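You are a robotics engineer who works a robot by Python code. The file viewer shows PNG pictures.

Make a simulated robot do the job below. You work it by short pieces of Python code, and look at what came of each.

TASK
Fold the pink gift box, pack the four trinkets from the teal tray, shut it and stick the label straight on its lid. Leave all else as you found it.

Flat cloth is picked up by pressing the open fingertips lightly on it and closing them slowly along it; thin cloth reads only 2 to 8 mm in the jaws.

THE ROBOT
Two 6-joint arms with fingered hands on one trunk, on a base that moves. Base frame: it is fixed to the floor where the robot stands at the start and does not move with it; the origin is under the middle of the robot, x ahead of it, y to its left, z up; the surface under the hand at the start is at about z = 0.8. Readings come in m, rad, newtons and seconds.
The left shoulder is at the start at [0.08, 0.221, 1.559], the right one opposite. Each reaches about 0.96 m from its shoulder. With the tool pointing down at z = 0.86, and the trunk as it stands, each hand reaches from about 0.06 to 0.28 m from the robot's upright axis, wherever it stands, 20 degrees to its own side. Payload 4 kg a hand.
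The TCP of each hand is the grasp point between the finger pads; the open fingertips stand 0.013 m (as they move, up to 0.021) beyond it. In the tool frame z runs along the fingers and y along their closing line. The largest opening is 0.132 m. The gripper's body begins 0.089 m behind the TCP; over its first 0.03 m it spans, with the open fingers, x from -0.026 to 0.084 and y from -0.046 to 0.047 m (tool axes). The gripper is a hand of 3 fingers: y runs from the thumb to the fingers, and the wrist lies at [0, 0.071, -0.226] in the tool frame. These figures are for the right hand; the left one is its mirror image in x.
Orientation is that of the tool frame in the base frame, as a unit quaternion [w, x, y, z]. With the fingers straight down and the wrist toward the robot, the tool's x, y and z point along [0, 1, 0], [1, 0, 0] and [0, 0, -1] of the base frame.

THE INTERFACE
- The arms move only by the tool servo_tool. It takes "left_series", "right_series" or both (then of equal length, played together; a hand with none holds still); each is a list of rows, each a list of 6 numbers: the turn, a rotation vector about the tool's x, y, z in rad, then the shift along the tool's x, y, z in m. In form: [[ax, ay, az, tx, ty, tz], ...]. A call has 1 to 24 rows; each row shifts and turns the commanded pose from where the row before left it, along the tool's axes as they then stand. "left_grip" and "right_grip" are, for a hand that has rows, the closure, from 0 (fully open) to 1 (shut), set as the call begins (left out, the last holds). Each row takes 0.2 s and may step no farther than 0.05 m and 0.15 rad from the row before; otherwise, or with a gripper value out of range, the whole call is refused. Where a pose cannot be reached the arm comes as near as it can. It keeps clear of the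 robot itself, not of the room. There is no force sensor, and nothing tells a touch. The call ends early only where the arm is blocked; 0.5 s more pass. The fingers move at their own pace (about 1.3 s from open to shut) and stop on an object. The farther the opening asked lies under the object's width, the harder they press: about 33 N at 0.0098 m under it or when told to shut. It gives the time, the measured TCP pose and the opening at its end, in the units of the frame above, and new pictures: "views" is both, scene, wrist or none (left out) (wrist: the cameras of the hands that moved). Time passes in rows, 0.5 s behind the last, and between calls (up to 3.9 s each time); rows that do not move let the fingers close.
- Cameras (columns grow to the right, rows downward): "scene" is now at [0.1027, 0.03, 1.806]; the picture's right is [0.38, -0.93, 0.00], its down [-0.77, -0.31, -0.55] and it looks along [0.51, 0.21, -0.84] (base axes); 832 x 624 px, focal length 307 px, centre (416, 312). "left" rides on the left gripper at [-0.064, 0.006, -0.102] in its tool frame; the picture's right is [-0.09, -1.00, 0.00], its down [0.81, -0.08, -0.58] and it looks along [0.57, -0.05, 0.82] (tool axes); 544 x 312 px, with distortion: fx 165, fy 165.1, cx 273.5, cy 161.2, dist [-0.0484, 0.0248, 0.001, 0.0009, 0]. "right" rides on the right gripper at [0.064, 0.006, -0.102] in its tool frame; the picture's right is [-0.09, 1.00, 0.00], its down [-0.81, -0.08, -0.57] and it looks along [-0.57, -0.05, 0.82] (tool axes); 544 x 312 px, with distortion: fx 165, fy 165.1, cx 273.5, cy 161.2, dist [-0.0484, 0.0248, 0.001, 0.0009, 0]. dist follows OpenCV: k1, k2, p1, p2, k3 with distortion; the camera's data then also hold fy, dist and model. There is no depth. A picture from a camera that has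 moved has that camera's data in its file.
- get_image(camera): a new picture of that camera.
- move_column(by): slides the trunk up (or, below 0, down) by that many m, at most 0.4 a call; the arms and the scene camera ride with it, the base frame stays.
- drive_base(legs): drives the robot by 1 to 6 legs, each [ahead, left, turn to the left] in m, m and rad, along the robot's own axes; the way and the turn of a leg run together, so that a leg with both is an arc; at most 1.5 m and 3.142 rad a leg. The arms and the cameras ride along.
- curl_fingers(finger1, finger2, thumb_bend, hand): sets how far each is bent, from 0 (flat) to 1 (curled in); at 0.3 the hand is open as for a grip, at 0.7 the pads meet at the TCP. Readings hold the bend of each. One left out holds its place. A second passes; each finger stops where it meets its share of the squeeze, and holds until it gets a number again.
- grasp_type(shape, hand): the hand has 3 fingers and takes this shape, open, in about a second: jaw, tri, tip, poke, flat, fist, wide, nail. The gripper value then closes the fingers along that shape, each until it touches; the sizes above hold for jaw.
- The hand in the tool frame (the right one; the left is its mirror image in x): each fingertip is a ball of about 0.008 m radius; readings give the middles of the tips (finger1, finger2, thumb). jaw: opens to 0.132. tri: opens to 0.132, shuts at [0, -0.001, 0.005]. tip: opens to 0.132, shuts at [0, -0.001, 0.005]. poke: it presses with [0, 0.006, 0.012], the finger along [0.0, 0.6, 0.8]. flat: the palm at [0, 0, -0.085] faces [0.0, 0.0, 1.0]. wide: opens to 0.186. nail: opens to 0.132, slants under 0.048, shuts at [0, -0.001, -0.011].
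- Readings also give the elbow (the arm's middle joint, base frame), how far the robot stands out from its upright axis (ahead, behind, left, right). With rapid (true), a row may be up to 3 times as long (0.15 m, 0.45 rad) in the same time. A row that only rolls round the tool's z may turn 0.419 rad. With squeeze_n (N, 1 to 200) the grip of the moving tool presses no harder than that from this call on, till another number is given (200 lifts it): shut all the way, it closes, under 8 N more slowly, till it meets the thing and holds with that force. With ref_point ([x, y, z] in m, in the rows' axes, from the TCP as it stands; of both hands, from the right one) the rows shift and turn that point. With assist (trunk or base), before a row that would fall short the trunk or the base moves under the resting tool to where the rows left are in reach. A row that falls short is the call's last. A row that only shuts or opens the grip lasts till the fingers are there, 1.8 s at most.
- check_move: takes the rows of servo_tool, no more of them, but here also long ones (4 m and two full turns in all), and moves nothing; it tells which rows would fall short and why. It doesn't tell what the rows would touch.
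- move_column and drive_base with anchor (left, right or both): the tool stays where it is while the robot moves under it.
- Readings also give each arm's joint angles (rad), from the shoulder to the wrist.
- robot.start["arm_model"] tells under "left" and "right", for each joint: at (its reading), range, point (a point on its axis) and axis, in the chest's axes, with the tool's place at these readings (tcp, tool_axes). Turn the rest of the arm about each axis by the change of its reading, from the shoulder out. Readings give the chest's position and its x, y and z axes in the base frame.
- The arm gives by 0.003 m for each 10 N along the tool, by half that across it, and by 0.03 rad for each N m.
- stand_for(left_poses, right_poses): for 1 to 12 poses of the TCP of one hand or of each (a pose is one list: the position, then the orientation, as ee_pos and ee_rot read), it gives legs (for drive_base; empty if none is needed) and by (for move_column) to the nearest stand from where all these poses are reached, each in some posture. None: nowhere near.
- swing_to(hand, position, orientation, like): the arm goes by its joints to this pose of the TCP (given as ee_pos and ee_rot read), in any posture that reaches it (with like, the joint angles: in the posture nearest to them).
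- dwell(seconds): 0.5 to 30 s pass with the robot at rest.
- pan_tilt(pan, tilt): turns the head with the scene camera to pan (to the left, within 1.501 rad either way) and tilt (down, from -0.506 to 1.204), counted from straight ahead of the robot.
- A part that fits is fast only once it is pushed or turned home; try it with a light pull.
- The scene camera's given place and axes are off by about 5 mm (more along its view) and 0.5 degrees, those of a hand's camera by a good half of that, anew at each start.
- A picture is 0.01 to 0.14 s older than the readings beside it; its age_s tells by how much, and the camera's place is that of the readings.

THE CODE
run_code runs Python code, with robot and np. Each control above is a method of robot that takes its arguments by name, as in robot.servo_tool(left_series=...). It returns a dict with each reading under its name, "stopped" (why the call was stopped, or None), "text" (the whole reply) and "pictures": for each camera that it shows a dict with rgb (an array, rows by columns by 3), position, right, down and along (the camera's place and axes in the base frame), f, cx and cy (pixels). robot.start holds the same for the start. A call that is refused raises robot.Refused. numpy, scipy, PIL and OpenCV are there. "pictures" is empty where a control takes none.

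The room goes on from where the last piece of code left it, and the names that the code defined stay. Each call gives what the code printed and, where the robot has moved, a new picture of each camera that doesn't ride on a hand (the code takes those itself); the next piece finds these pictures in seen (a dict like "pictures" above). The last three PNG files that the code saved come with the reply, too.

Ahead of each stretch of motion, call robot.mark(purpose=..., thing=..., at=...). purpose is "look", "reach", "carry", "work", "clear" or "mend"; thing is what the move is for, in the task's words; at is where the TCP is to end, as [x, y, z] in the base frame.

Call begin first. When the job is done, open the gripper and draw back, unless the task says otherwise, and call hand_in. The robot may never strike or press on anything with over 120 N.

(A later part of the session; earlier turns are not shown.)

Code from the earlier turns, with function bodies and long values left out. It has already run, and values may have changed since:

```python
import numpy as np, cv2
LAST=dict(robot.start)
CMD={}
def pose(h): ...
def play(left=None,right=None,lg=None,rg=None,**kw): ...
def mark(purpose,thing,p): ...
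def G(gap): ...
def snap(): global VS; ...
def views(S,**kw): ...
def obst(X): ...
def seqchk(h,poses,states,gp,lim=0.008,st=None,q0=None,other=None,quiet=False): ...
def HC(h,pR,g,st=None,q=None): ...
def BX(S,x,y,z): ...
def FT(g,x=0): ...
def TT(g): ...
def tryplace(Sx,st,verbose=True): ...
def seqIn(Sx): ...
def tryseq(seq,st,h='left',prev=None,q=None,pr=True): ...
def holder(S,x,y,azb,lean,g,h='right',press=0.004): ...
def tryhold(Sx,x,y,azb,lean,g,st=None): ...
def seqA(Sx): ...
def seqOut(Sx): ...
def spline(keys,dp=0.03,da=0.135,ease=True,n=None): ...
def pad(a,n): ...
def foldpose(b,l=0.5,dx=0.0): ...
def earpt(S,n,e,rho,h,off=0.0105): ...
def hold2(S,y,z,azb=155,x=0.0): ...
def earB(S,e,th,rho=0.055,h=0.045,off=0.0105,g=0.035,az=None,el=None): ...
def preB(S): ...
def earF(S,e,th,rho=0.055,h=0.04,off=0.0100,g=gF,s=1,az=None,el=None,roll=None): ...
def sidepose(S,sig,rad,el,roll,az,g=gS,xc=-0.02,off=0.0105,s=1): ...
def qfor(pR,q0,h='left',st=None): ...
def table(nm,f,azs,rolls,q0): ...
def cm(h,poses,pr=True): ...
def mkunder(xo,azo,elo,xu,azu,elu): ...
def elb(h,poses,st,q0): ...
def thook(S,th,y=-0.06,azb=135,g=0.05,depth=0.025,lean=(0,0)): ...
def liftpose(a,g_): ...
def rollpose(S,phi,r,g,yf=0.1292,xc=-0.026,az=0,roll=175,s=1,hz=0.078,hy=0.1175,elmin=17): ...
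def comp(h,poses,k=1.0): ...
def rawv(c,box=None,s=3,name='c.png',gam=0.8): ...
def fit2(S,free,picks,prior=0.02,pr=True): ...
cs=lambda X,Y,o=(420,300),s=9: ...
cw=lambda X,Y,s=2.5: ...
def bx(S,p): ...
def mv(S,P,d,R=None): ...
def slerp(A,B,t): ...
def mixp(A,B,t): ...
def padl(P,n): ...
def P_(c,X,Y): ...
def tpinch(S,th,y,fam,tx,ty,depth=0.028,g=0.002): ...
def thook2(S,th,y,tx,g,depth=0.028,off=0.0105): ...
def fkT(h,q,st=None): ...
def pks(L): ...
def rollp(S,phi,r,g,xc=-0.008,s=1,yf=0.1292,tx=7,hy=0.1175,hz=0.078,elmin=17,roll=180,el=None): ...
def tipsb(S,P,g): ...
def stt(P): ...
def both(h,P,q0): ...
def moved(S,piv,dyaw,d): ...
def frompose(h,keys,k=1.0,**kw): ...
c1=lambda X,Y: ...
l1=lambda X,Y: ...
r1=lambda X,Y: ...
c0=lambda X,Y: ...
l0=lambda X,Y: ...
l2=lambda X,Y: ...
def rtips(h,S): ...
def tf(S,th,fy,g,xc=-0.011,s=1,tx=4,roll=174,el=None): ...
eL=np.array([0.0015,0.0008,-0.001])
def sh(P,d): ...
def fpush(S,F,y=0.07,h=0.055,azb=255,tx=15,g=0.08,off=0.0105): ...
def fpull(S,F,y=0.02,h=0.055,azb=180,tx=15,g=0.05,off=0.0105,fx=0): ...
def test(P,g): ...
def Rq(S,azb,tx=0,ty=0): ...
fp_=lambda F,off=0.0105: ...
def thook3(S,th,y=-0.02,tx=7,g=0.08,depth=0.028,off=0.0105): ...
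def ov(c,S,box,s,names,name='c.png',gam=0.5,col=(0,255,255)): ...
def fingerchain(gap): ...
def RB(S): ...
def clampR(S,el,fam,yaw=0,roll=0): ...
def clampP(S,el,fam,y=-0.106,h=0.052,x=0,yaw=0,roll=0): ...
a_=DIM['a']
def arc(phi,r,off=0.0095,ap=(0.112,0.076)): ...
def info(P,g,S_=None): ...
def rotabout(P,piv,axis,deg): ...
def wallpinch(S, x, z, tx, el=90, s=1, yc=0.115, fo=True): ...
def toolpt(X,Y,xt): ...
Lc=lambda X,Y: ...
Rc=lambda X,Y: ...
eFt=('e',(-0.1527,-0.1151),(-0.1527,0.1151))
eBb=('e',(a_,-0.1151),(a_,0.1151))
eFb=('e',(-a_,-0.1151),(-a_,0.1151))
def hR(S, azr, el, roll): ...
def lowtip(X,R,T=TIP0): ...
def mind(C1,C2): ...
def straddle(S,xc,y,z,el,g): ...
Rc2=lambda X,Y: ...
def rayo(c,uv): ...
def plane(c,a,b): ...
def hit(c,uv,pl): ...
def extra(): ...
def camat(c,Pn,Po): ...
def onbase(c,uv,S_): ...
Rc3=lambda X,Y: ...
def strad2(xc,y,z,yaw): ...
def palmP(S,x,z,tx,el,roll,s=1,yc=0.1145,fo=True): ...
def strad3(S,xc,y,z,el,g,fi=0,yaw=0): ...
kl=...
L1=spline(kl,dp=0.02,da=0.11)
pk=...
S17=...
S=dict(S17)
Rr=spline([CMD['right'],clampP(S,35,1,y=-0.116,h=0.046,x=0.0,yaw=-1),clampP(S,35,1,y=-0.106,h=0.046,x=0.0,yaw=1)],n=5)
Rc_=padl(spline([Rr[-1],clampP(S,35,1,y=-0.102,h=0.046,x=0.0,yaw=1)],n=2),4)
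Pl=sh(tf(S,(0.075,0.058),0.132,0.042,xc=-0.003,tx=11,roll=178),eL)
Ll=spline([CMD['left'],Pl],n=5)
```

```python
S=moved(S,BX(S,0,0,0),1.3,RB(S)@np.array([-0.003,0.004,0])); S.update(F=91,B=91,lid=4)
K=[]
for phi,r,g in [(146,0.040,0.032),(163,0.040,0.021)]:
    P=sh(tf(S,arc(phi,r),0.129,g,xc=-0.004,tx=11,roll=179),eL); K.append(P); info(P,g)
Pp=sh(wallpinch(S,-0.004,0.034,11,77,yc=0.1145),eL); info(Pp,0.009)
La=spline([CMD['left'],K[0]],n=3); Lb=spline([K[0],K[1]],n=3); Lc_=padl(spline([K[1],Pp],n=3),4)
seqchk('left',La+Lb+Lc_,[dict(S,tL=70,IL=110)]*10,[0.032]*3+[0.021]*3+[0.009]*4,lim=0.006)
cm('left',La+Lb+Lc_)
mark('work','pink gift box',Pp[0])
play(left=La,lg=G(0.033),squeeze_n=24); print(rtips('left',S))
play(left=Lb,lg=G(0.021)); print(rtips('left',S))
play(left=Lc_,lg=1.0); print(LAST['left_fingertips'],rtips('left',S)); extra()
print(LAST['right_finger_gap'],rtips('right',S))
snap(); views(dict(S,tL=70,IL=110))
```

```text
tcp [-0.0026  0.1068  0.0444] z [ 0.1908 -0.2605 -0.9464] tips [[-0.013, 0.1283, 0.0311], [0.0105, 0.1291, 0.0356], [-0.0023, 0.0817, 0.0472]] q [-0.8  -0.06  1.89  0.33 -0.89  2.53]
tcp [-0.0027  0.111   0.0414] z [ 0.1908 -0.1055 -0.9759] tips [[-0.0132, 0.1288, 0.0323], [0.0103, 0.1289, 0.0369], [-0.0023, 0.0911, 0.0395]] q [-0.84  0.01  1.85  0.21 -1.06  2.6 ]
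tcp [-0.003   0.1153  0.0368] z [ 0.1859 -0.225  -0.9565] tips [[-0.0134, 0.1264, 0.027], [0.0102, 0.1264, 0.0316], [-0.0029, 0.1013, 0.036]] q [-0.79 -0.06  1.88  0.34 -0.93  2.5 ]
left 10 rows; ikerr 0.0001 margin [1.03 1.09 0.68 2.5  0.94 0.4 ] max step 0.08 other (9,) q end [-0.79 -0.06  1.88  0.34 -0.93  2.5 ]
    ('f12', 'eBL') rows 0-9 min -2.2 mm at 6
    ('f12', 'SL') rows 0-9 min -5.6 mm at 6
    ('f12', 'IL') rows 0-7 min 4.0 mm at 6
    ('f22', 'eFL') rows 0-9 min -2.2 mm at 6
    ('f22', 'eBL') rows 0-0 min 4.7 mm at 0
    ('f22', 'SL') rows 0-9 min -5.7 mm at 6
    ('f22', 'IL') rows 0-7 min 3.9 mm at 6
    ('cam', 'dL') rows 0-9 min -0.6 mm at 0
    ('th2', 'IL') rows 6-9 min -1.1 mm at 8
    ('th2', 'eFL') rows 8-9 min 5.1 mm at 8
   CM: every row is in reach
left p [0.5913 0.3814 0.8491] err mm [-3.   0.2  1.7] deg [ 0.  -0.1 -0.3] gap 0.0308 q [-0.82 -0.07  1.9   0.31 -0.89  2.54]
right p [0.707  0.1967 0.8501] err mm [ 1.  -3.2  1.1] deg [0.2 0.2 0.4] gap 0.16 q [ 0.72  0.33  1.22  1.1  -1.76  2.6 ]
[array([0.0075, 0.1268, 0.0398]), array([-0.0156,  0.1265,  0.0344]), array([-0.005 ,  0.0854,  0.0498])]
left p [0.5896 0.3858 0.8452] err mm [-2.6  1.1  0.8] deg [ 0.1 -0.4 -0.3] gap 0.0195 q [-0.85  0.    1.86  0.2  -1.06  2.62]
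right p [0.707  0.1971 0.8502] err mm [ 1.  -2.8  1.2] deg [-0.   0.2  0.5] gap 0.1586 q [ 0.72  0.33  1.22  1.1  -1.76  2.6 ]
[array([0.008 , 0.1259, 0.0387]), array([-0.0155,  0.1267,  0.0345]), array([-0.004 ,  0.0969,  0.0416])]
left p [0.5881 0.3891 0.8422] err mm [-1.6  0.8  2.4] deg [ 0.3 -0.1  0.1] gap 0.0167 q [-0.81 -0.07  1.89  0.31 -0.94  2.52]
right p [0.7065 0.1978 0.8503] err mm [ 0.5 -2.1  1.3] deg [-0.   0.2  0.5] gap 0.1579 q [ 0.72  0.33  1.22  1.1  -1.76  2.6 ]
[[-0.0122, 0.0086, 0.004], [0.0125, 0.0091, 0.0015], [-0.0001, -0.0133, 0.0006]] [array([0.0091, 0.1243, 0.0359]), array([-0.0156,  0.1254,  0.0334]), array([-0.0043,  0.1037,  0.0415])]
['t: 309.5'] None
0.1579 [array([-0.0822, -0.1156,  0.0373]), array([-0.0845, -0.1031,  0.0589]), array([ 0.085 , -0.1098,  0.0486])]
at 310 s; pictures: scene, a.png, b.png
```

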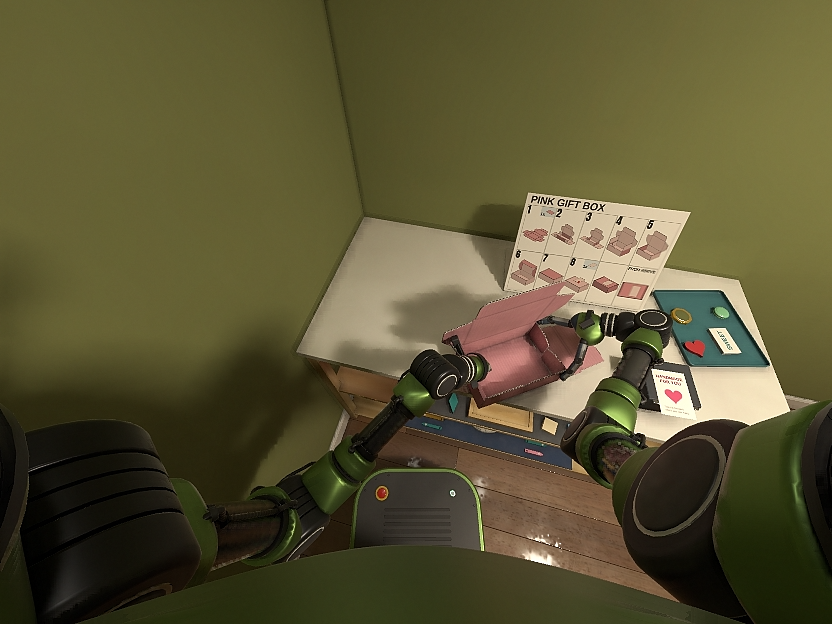

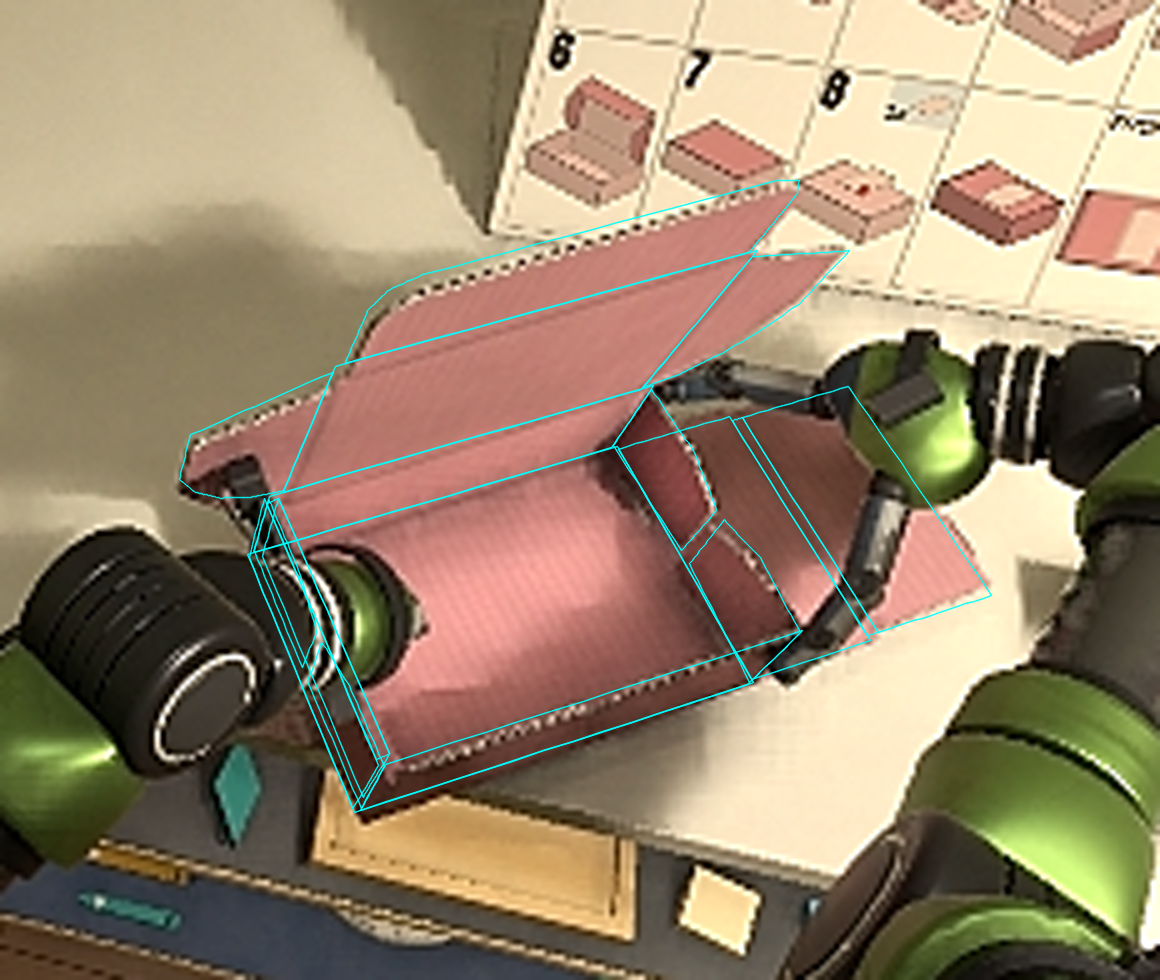

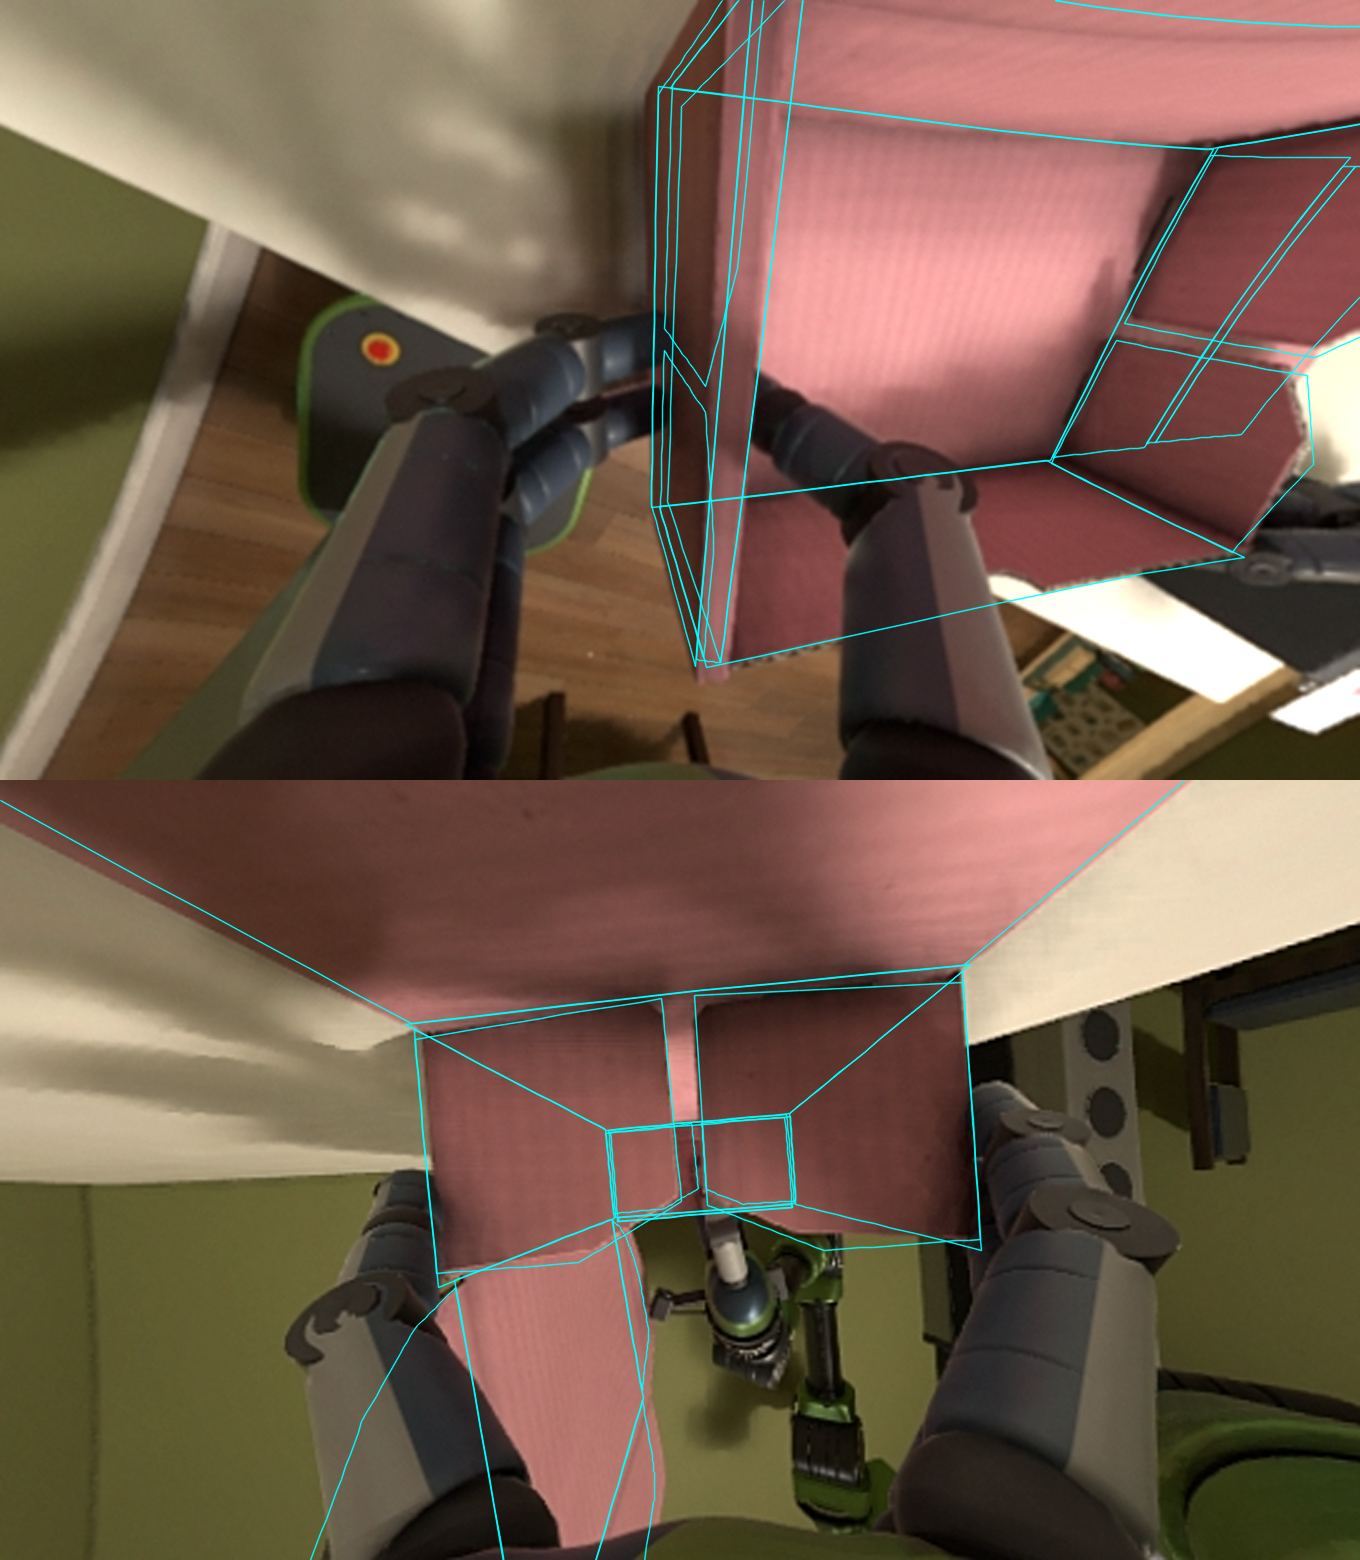

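```python
import inspect
snap(); views(S)
print(S)
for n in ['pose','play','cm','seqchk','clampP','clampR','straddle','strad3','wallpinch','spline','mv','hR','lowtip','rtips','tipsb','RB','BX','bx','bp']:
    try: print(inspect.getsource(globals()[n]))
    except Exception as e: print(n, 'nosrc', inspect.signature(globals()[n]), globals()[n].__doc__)
```

```text
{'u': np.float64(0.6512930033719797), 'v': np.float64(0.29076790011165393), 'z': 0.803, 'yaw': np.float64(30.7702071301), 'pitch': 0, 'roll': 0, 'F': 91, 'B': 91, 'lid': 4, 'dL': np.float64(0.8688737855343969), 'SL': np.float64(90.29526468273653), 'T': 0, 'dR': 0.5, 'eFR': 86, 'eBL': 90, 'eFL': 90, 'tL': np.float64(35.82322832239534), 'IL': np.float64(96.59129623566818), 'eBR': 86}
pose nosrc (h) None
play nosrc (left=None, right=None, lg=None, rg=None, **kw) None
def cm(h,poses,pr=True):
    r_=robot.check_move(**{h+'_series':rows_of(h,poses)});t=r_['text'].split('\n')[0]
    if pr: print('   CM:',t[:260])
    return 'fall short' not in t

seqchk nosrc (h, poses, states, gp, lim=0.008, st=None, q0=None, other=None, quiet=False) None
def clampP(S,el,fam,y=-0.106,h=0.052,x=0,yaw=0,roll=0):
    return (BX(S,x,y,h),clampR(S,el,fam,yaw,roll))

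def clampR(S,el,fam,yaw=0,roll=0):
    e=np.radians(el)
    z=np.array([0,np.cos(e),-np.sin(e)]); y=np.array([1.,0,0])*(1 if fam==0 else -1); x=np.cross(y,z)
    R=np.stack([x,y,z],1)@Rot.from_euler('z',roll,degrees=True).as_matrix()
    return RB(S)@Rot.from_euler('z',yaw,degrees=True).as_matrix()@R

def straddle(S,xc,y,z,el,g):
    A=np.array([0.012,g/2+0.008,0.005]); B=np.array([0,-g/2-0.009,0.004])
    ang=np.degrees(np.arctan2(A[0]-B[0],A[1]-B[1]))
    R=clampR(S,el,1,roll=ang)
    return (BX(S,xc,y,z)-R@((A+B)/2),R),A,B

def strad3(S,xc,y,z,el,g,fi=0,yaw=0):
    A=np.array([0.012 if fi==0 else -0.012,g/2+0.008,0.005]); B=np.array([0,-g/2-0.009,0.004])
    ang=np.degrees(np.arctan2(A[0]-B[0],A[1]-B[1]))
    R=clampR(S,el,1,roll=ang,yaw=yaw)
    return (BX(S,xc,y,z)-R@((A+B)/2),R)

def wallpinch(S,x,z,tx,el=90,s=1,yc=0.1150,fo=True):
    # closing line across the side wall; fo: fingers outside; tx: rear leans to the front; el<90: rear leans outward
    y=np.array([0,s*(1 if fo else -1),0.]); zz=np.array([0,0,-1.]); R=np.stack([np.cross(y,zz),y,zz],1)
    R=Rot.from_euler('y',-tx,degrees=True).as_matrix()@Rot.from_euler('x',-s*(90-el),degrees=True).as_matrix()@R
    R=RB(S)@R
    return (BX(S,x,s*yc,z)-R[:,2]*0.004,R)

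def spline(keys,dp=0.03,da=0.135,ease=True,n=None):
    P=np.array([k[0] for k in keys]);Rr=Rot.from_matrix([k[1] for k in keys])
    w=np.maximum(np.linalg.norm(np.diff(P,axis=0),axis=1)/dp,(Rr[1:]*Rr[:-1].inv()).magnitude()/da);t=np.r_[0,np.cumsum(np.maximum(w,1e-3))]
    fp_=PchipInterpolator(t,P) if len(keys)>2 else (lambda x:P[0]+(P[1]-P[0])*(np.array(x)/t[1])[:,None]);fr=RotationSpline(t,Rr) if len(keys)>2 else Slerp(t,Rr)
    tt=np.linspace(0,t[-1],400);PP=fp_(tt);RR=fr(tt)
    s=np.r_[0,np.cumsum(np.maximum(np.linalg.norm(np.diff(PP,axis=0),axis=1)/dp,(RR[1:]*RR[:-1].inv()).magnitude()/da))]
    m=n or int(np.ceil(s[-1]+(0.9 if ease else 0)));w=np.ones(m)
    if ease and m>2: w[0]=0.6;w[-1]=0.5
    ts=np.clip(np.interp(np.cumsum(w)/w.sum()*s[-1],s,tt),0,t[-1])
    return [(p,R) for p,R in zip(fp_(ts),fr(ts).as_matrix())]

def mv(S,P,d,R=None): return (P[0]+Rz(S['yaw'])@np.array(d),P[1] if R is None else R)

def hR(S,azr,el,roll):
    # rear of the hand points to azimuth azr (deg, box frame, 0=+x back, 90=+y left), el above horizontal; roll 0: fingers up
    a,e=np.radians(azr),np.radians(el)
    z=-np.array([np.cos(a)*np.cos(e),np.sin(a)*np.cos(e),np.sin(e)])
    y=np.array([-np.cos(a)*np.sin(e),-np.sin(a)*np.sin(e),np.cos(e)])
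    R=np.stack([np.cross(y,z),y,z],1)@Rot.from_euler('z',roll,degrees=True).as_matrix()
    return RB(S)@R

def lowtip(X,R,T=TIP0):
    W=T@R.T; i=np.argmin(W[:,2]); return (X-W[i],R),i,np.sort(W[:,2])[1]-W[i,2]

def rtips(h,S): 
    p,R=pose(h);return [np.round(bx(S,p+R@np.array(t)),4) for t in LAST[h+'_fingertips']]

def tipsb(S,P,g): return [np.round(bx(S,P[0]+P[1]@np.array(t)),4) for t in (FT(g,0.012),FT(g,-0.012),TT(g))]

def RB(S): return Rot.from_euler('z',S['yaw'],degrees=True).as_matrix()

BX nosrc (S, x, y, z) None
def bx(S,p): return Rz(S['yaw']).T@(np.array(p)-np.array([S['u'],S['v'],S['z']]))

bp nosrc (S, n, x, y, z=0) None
at 310 s; pictures: a.png, b.png
```

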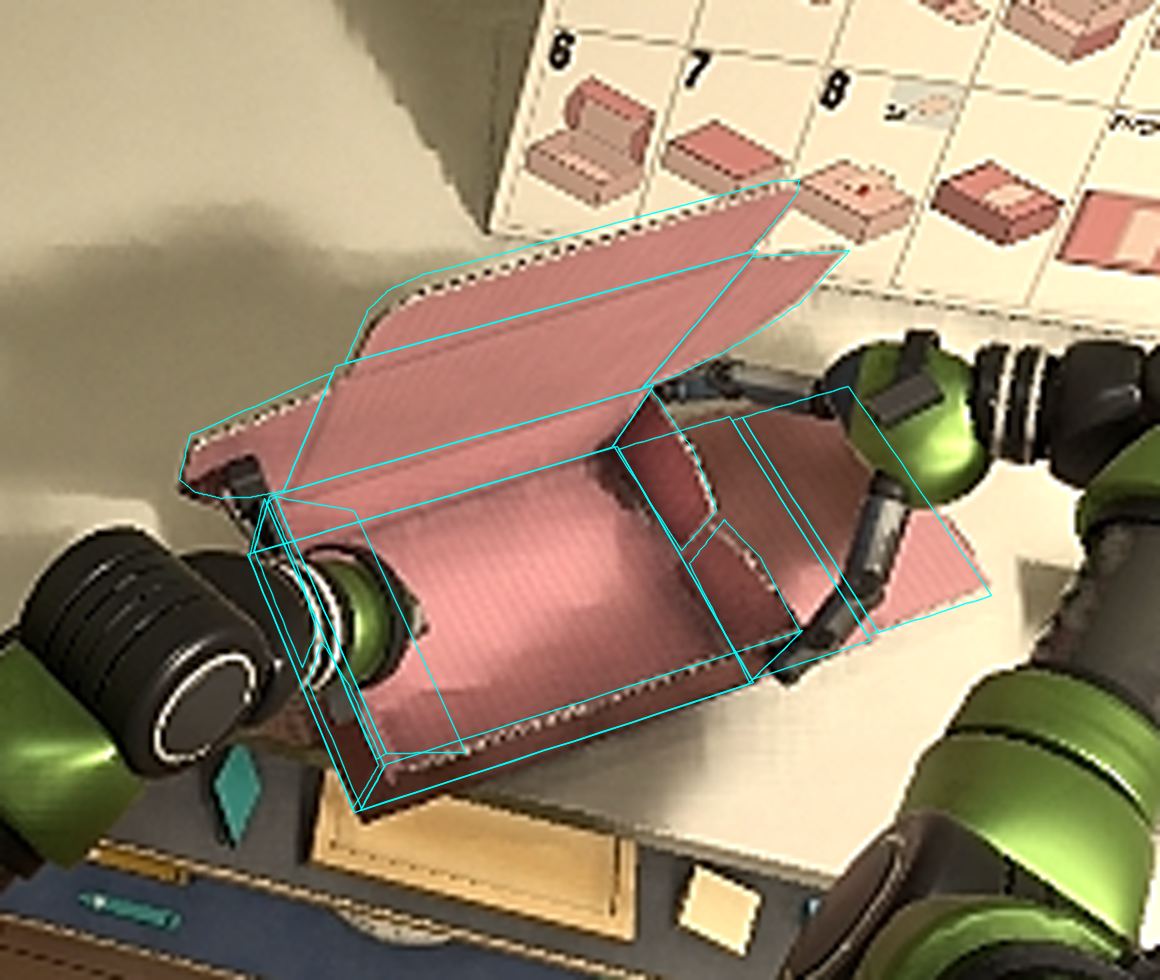

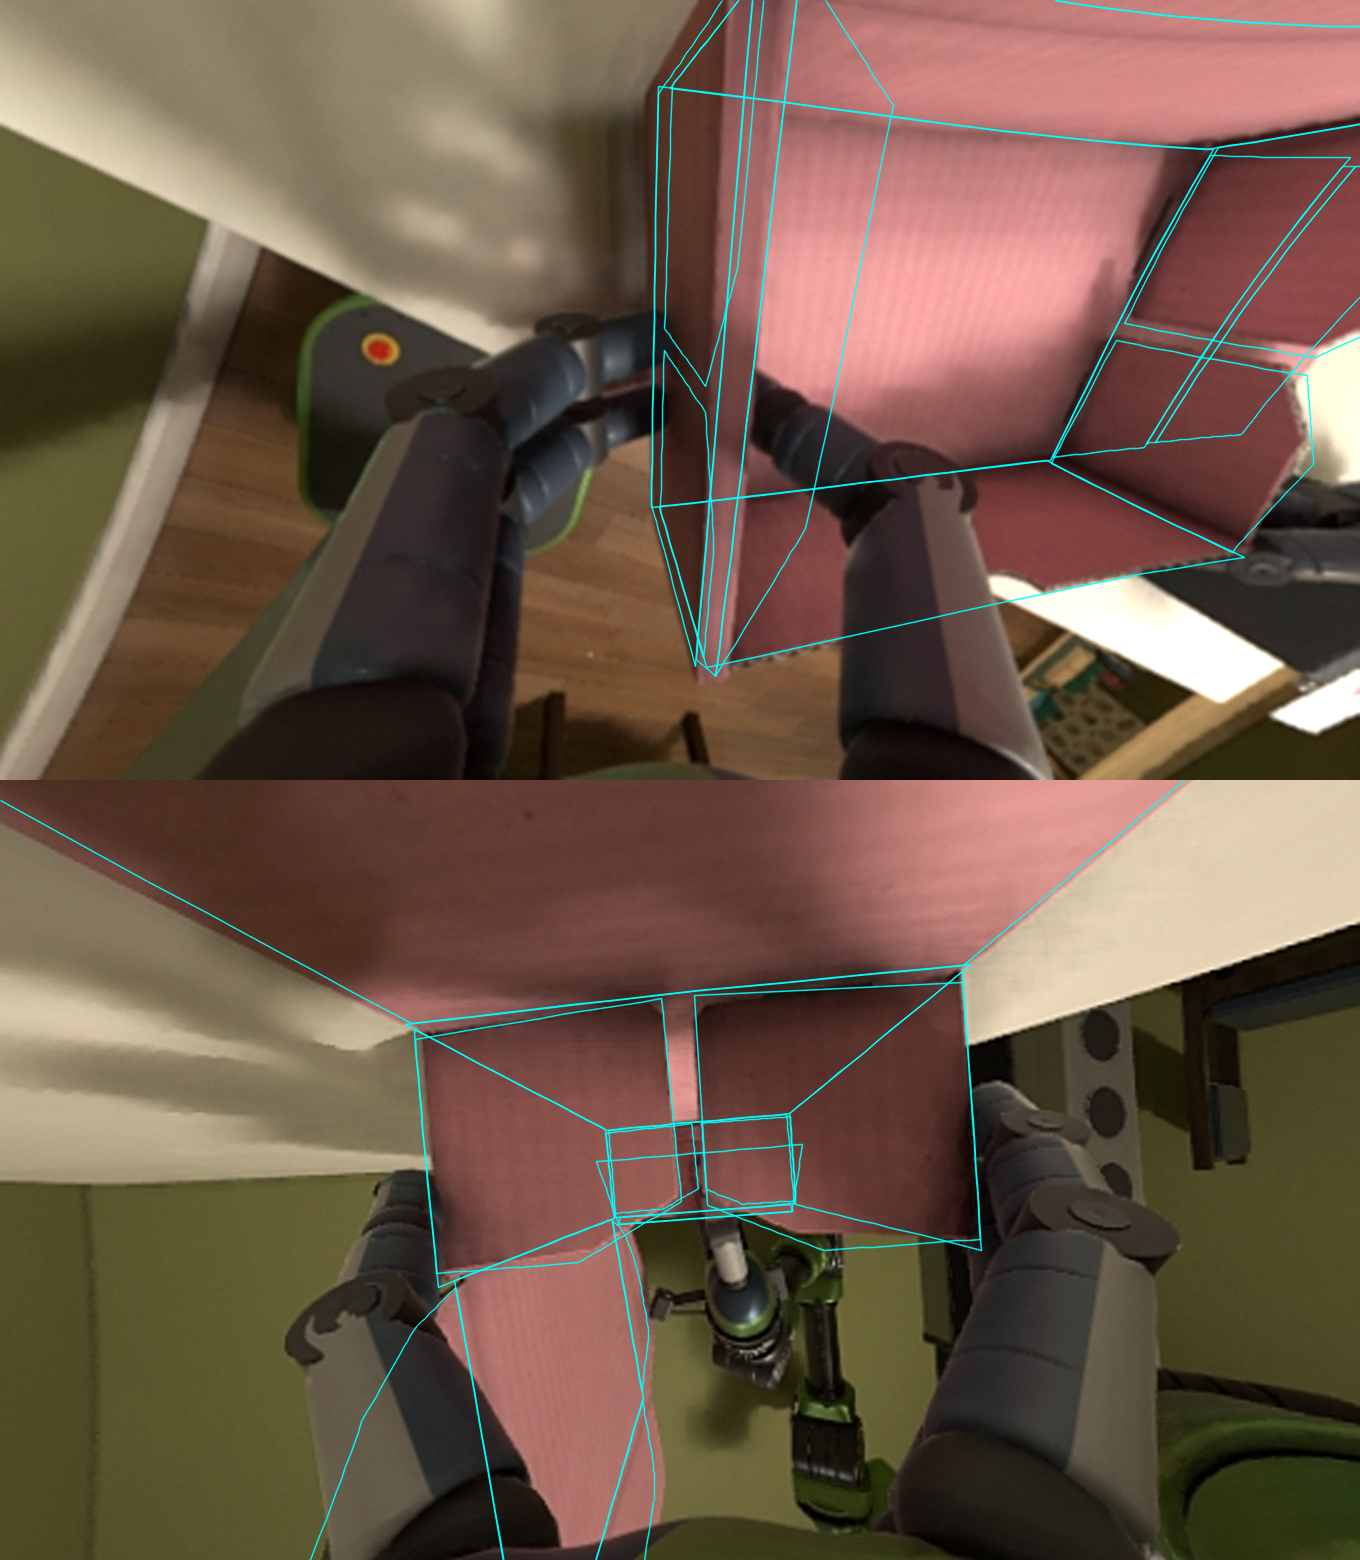

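```python
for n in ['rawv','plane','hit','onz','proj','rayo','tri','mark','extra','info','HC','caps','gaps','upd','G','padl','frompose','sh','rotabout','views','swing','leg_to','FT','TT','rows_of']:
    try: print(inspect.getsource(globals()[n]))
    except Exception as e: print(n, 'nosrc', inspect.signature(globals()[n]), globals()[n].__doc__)
print(rtips('left',S), rtips('right',S))
print(pose('left'),pose('right'))
print({k:v for k,v in LAST.items() if k not in('pictures','text')})
```

```text
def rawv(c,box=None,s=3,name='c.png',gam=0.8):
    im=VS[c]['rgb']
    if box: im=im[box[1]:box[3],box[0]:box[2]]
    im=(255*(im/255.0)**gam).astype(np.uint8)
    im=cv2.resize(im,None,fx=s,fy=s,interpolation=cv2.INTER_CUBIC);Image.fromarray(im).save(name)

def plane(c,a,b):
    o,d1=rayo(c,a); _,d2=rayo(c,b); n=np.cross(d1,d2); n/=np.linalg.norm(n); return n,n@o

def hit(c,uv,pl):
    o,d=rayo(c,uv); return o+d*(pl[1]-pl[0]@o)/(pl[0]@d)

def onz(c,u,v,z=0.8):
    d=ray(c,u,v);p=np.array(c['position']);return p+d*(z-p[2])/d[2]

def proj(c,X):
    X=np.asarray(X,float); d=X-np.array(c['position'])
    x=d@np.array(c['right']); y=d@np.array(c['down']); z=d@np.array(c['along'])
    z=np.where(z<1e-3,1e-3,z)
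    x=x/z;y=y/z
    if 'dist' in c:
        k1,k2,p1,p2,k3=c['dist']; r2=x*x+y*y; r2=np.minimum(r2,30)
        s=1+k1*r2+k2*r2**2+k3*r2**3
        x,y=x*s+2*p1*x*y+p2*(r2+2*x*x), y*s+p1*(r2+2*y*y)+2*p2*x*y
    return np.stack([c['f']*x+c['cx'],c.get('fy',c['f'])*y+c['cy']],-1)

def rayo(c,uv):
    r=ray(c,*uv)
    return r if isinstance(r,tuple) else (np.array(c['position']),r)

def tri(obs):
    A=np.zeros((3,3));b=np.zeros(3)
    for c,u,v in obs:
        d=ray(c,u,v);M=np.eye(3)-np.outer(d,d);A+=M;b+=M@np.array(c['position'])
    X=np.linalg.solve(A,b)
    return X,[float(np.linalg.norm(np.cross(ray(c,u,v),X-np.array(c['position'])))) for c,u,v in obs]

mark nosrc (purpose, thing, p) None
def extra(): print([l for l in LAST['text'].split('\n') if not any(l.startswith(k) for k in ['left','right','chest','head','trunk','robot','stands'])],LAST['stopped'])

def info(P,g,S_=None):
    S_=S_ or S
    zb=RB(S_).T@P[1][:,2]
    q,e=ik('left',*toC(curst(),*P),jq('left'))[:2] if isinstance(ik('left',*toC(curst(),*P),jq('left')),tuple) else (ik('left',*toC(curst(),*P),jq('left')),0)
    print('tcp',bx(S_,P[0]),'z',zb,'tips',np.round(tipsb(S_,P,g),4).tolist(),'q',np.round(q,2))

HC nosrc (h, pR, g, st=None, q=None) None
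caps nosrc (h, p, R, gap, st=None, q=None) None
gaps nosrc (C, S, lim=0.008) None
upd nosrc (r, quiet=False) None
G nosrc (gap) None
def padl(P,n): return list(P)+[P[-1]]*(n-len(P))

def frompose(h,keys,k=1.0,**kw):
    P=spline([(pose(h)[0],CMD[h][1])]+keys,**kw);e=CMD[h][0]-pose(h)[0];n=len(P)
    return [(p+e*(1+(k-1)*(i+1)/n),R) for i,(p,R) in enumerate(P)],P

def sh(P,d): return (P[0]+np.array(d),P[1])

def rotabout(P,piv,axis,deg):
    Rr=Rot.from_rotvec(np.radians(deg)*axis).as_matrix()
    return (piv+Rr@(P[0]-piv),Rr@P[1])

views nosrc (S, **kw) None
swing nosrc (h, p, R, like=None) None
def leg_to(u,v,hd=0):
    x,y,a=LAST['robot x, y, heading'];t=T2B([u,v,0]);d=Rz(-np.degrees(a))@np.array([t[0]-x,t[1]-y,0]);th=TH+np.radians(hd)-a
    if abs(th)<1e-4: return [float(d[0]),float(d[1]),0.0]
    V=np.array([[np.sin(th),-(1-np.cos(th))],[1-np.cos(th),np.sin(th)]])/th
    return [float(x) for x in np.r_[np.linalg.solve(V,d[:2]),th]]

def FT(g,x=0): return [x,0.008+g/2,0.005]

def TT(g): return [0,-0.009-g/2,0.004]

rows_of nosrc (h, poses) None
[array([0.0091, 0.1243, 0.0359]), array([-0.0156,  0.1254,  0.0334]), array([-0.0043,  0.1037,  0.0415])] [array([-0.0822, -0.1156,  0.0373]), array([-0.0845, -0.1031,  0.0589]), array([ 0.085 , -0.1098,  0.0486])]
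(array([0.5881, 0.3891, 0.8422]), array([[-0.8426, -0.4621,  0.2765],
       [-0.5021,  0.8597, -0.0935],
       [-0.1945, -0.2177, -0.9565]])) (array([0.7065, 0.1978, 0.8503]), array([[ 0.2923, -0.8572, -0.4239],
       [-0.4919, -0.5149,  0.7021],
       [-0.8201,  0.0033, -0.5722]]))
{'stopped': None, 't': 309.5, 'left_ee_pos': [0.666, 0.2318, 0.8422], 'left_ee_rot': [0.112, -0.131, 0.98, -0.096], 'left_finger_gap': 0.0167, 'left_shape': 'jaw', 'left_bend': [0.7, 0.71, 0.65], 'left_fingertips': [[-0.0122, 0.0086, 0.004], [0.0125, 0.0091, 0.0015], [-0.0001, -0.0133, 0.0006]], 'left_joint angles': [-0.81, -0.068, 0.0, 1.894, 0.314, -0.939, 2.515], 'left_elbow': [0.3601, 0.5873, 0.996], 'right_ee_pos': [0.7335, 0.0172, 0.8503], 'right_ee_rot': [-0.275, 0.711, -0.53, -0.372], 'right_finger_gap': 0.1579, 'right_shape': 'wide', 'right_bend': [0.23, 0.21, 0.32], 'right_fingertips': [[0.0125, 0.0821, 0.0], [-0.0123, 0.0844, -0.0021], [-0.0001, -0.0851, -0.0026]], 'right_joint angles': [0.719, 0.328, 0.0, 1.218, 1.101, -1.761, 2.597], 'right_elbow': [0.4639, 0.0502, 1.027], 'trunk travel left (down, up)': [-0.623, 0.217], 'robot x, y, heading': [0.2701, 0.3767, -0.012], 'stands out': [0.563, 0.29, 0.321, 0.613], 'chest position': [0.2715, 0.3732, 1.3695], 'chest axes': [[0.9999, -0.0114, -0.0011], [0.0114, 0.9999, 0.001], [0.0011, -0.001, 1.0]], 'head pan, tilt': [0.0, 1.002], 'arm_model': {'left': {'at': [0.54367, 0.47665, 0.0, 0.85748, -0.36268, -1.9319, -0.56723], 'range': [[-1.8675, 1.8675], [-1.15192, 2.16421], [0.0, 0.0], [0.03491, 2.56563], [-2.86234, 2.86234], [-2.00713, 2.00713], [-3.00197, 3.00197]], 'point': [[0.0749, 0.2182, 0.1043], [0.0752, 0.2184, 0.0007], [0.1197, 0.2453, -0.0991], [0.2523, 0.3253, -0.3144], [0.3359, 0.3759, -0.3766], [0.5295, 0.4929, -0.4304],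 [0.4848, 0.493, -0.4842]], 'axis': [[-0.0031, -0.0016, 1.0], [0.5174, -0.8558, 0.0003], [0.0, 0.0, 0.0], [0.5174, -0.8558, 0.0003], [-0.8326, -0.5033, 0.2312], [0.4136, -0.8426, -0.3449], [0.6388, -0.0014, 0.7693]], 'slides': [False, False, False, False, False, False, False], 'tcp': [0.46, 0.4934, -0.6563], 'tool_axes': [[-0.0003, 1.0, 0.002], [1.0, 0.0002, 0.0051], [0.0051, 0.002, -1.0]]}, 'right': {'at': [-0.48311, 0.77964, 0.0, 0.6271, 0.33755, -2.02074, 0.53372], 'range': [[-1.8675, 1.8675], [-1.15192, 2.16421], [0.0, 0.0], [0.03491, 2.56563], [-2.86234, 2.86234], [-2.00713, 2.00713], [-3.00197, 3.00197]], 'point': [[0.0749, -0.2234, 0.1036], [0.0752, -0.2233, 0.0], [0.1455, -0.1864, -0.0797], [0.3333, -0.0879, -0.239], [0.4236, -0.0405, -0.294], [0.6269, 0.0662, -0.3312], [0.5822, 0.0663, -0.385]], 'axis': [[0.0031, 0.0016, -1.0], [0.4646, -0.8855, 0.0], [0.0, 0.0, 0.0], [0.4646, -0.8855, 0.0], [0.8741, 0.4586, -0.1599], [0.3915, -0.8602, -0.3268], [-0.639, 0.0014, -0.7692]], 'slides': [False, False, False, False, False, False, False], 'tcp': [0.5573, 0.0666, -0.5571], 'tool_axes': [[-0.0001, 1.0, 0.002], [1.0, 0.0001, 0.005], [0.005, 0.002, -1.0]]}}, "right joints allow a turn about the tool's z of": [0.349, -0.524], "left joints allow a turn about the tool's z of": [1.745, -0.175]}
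at 310 s; pictures: none, as the robot has not moved
```

```python
rawv('left',(230,0,350,290),5,'c.png',0.7)
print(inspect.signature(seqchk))
print(CMD['right'], CMD['left'])
print(bx(S,pose('right')[0]))
```

```text
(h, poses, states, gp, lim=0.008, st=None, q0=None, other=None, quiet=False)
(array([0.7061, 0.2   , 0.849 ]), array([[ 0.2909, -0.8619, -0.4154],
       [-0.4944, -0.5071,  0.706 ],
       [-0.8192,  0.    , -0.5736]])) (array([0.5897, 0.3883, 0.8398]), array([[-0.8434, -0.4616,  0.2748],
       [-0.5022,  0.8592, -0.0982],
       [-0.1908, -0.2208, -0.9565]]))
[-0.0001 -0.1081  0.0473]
at 310 s; pictures: c.png
```

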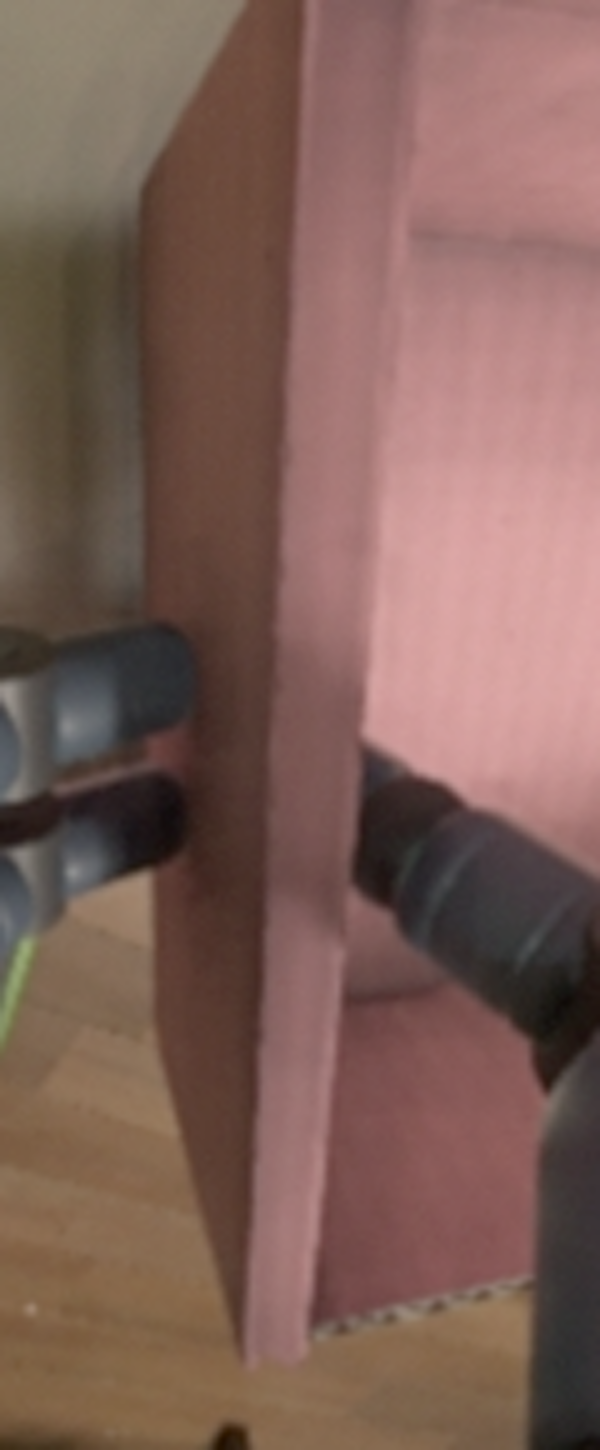

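```python
S.update(tL=60,IL=120,SL=90)
def thumbP(S,x,y,z,el=38,yaw=6,roll=0,g=0.08):
    R=clampR(S,el,1,yaw,roll)
    return (BX(S,x,y,z)-R@np.array(TT(g)),R)
K1=clampP(S,35,1,y=-0.165,h=0.056,yaw=1)
A=spline([CMD['right'],K1],dp=0.025)
K2=clampP(S,35,1,y=-0.175,h=0.085,yaw=1,x=-0.005)
K3=clampP(S,36,1,y=-0.12,h=0.135,yaw=2,x=-0.01)
K4=clampP(S,38,1,y=0.02,h=0.125,yaw=5,x=-0.01)
K5=thumbP(S,0.04,0.100,0.099)
Bp=spline([K1,K2,K3,K4,K5],dp=0.035)
oth=HC('left',pose('left'),0.006)
print(len(A),len(Bp))
seqchk('right',A,[S]*len(A),[0.17]*len(A),lim=0.008,other=oth)
seqchk('right',Bp,[S]*len(Bp),[max(0.08,0.17-0.028*(i+1)) for i in range(len(Bp))],lim=0.010,other=oth)
K6=thumbP(S,0.04,0.110,0.078)
seqchk('right',[K6],[S],[0.08],lim=0.010,other=oth)
cm('right',A+Bp)
print(tipsb(S,K6,0.08))
```

```text
4 11
right 4 rows; ikerr 0.0000 margin [1.1  1.51 0.94 1.77 0.23 0.42] max step 0.08 other (np.float64(0.161), 'elbow', 'body', 0) q end [ 0.76  0.5   0.98  1.08 -1.78  2.51]
    ('f22', 'F') rows 0-0 min 5.0 mm at 0
    ('f22', 'eFR') rows 0-0 min 6.7 mm at 0
right 11 rows; ikerr 0.0000 margin [1.09 1.09 0.67 1.72 0.1  0.08] max step 0.17 other (np.float64(0.02), 'f22', 'th0', 10) q end [ 0.38 -0.07  1.9   1.08 -1.66  2.92]
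    ('th2', 'dR') rows 1-1 min 8.4 mm at 1
    ('th0', 'dR') rows 2-4 min 6.9 mm at 3
    ('th1', 'dR') rows 2-4 min 7.3 mm at 2
    ('th0', 'lid') rows 5-10 min 5.9 mm at 8
    ('th1', 'lid') rows 5-10 min 7.4 mm at 8
right 1 rows; ikerr 0.0000 margin [1.51 1.06 0.71 1.79 0.39 0.13] max step 0.00 other (np.float64(0.026), 'f21', 'th0', 0) q end [ 0.36 -0.09  1.86  1.08 -1.62  2.88]
    ('f11', 'F') rows 0-0 min 5.7 mm at 0
    ('f12', 'F') rows 0-0 min 7.2 mm at 0
    ('f12', 'IL') rows 0-0 min 8.3 mm at 0
    ('f22', 'eFL') rows 0-0 min 8.3 mm at 0
    ('f22', 'SL') rows 0-0 min 8.0 mm at 0
    ('f22', 'tL') rows 0-0 min 0.4 mm at 0
    ('f22', 'IL') rows 0-0 min 0.5 mm at 0
    ('th0', 'lid') rows 0-0 min 7.8 mm at 0
    ('th1', 'lid') rows 0-0 min 9.3 mm at 0
    ('th2', 'eBL') rows 0-0 min 0.3 mm at 0
    ('th2', 'SL') rows 0-0 min 0.4 mm at 0
    ('th2', 'tL') rows 0-0 min -5.7 mm at 0
    ('th2', 'IL') rows 0-0 min -8.0 mm at 0
   CM: every row is in reach
[array([-0.0558,  0.0933,  0.0679]), array([-0.0573,  0.108 ,  0.0868]), array([0.04 , 0.11 , 0.078])]
at 310 s; pictures: scene
```

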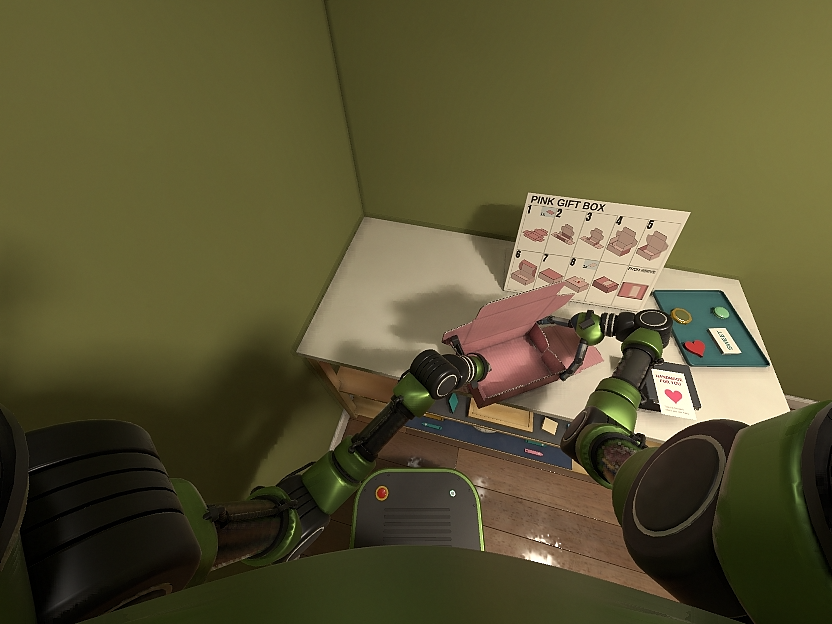

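```python
g=0.076
K2=clampP(S,35,1,y=-0.175,h=0.085,yaw=1,x=-0.008)
K3=clampP(S,36,1,y=-0.12,h=0.135,yaw=2,x=-0.016)
K4=clampP(S,38,1,y=0.02,h=0.125,yaw=5,x=-0.015)
K5=thumbP(S,0.034,0.100,0.098,g=g)
Bp=spline([K1,K2,K3,K4,K5],dp=0.035)
seqchk('right',Bp,[S]*len(Bp),[max(g,0.17-0.028*(i+1)) for i in range(len(Bp))],lim=0.010,other=oth)
mark('reach','left wall top of the pink gift box',K5[0])
play(right=A,rg=1-0.172/0.186,squeeze_n=24); extra()
play(right=Bp,rg=1-g/0.186); extra()
snap(); views(S)
print(rtips('left',S), rtips('right',S),LAST['left_finger_gap'])
```

```text
right 11 rows; ikerr 0.0000 margin [1.09 1.08 0.66 1.71 0.09 0.08] max step 0.17 other (np.float64(0.022), 'f22', 'th0', 10) q end [ 0.39 -0.08  1.9   1.08 -1.67  2.91]
left p [0.5892 0.3895 0.8429] err mm [-0.5  1.2  3.1] deg [ 0.1 -0.   0. ] gap 0.0153 q [-0.81 -0.07  1.89  0.32 -0.94  2.52]
right p [0.7349 0.1508 0.859 ] err mm [-0.8  1.8 -0. ] deg [0.1 0.  0. ] gap 0.1704 q [ 0.77  0.49  0.99  1.08 -1.79  2.51]
['t: 310.9'] None
left p [0.5893 0.3891 0.8431] err mm [-0.3  0.8  3.3] deg [ 0.1 -0.3  0. ] gap 0.0144 q [-0.81 -0.07  1.89  0.32 -0.93  2.51]
right p [0.5932 0.363  0.9031] err mm [-0.4 -0.5 -0.4] deg [-0.1  0.1 -0. ] gap 0.0771 q [ 0.4  -0.08  1.91  1.09 -1.68  2.91]
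['t: 314.2'] None
[array([0.0095, 0.1228, 0.0381]), array([-0.0137,  0.1234,  0.0333]), array([-0.0033,  0.1031,  0.0425])] [array([-0.058 ,  0.0843,  0.088 ]), array([-0.06  ,  0.0988,  0.1064]), array([0.0333, 0.1015, 0.0967])] 0.0144
at 314 s; pictures: scene, a.png, b.png
```

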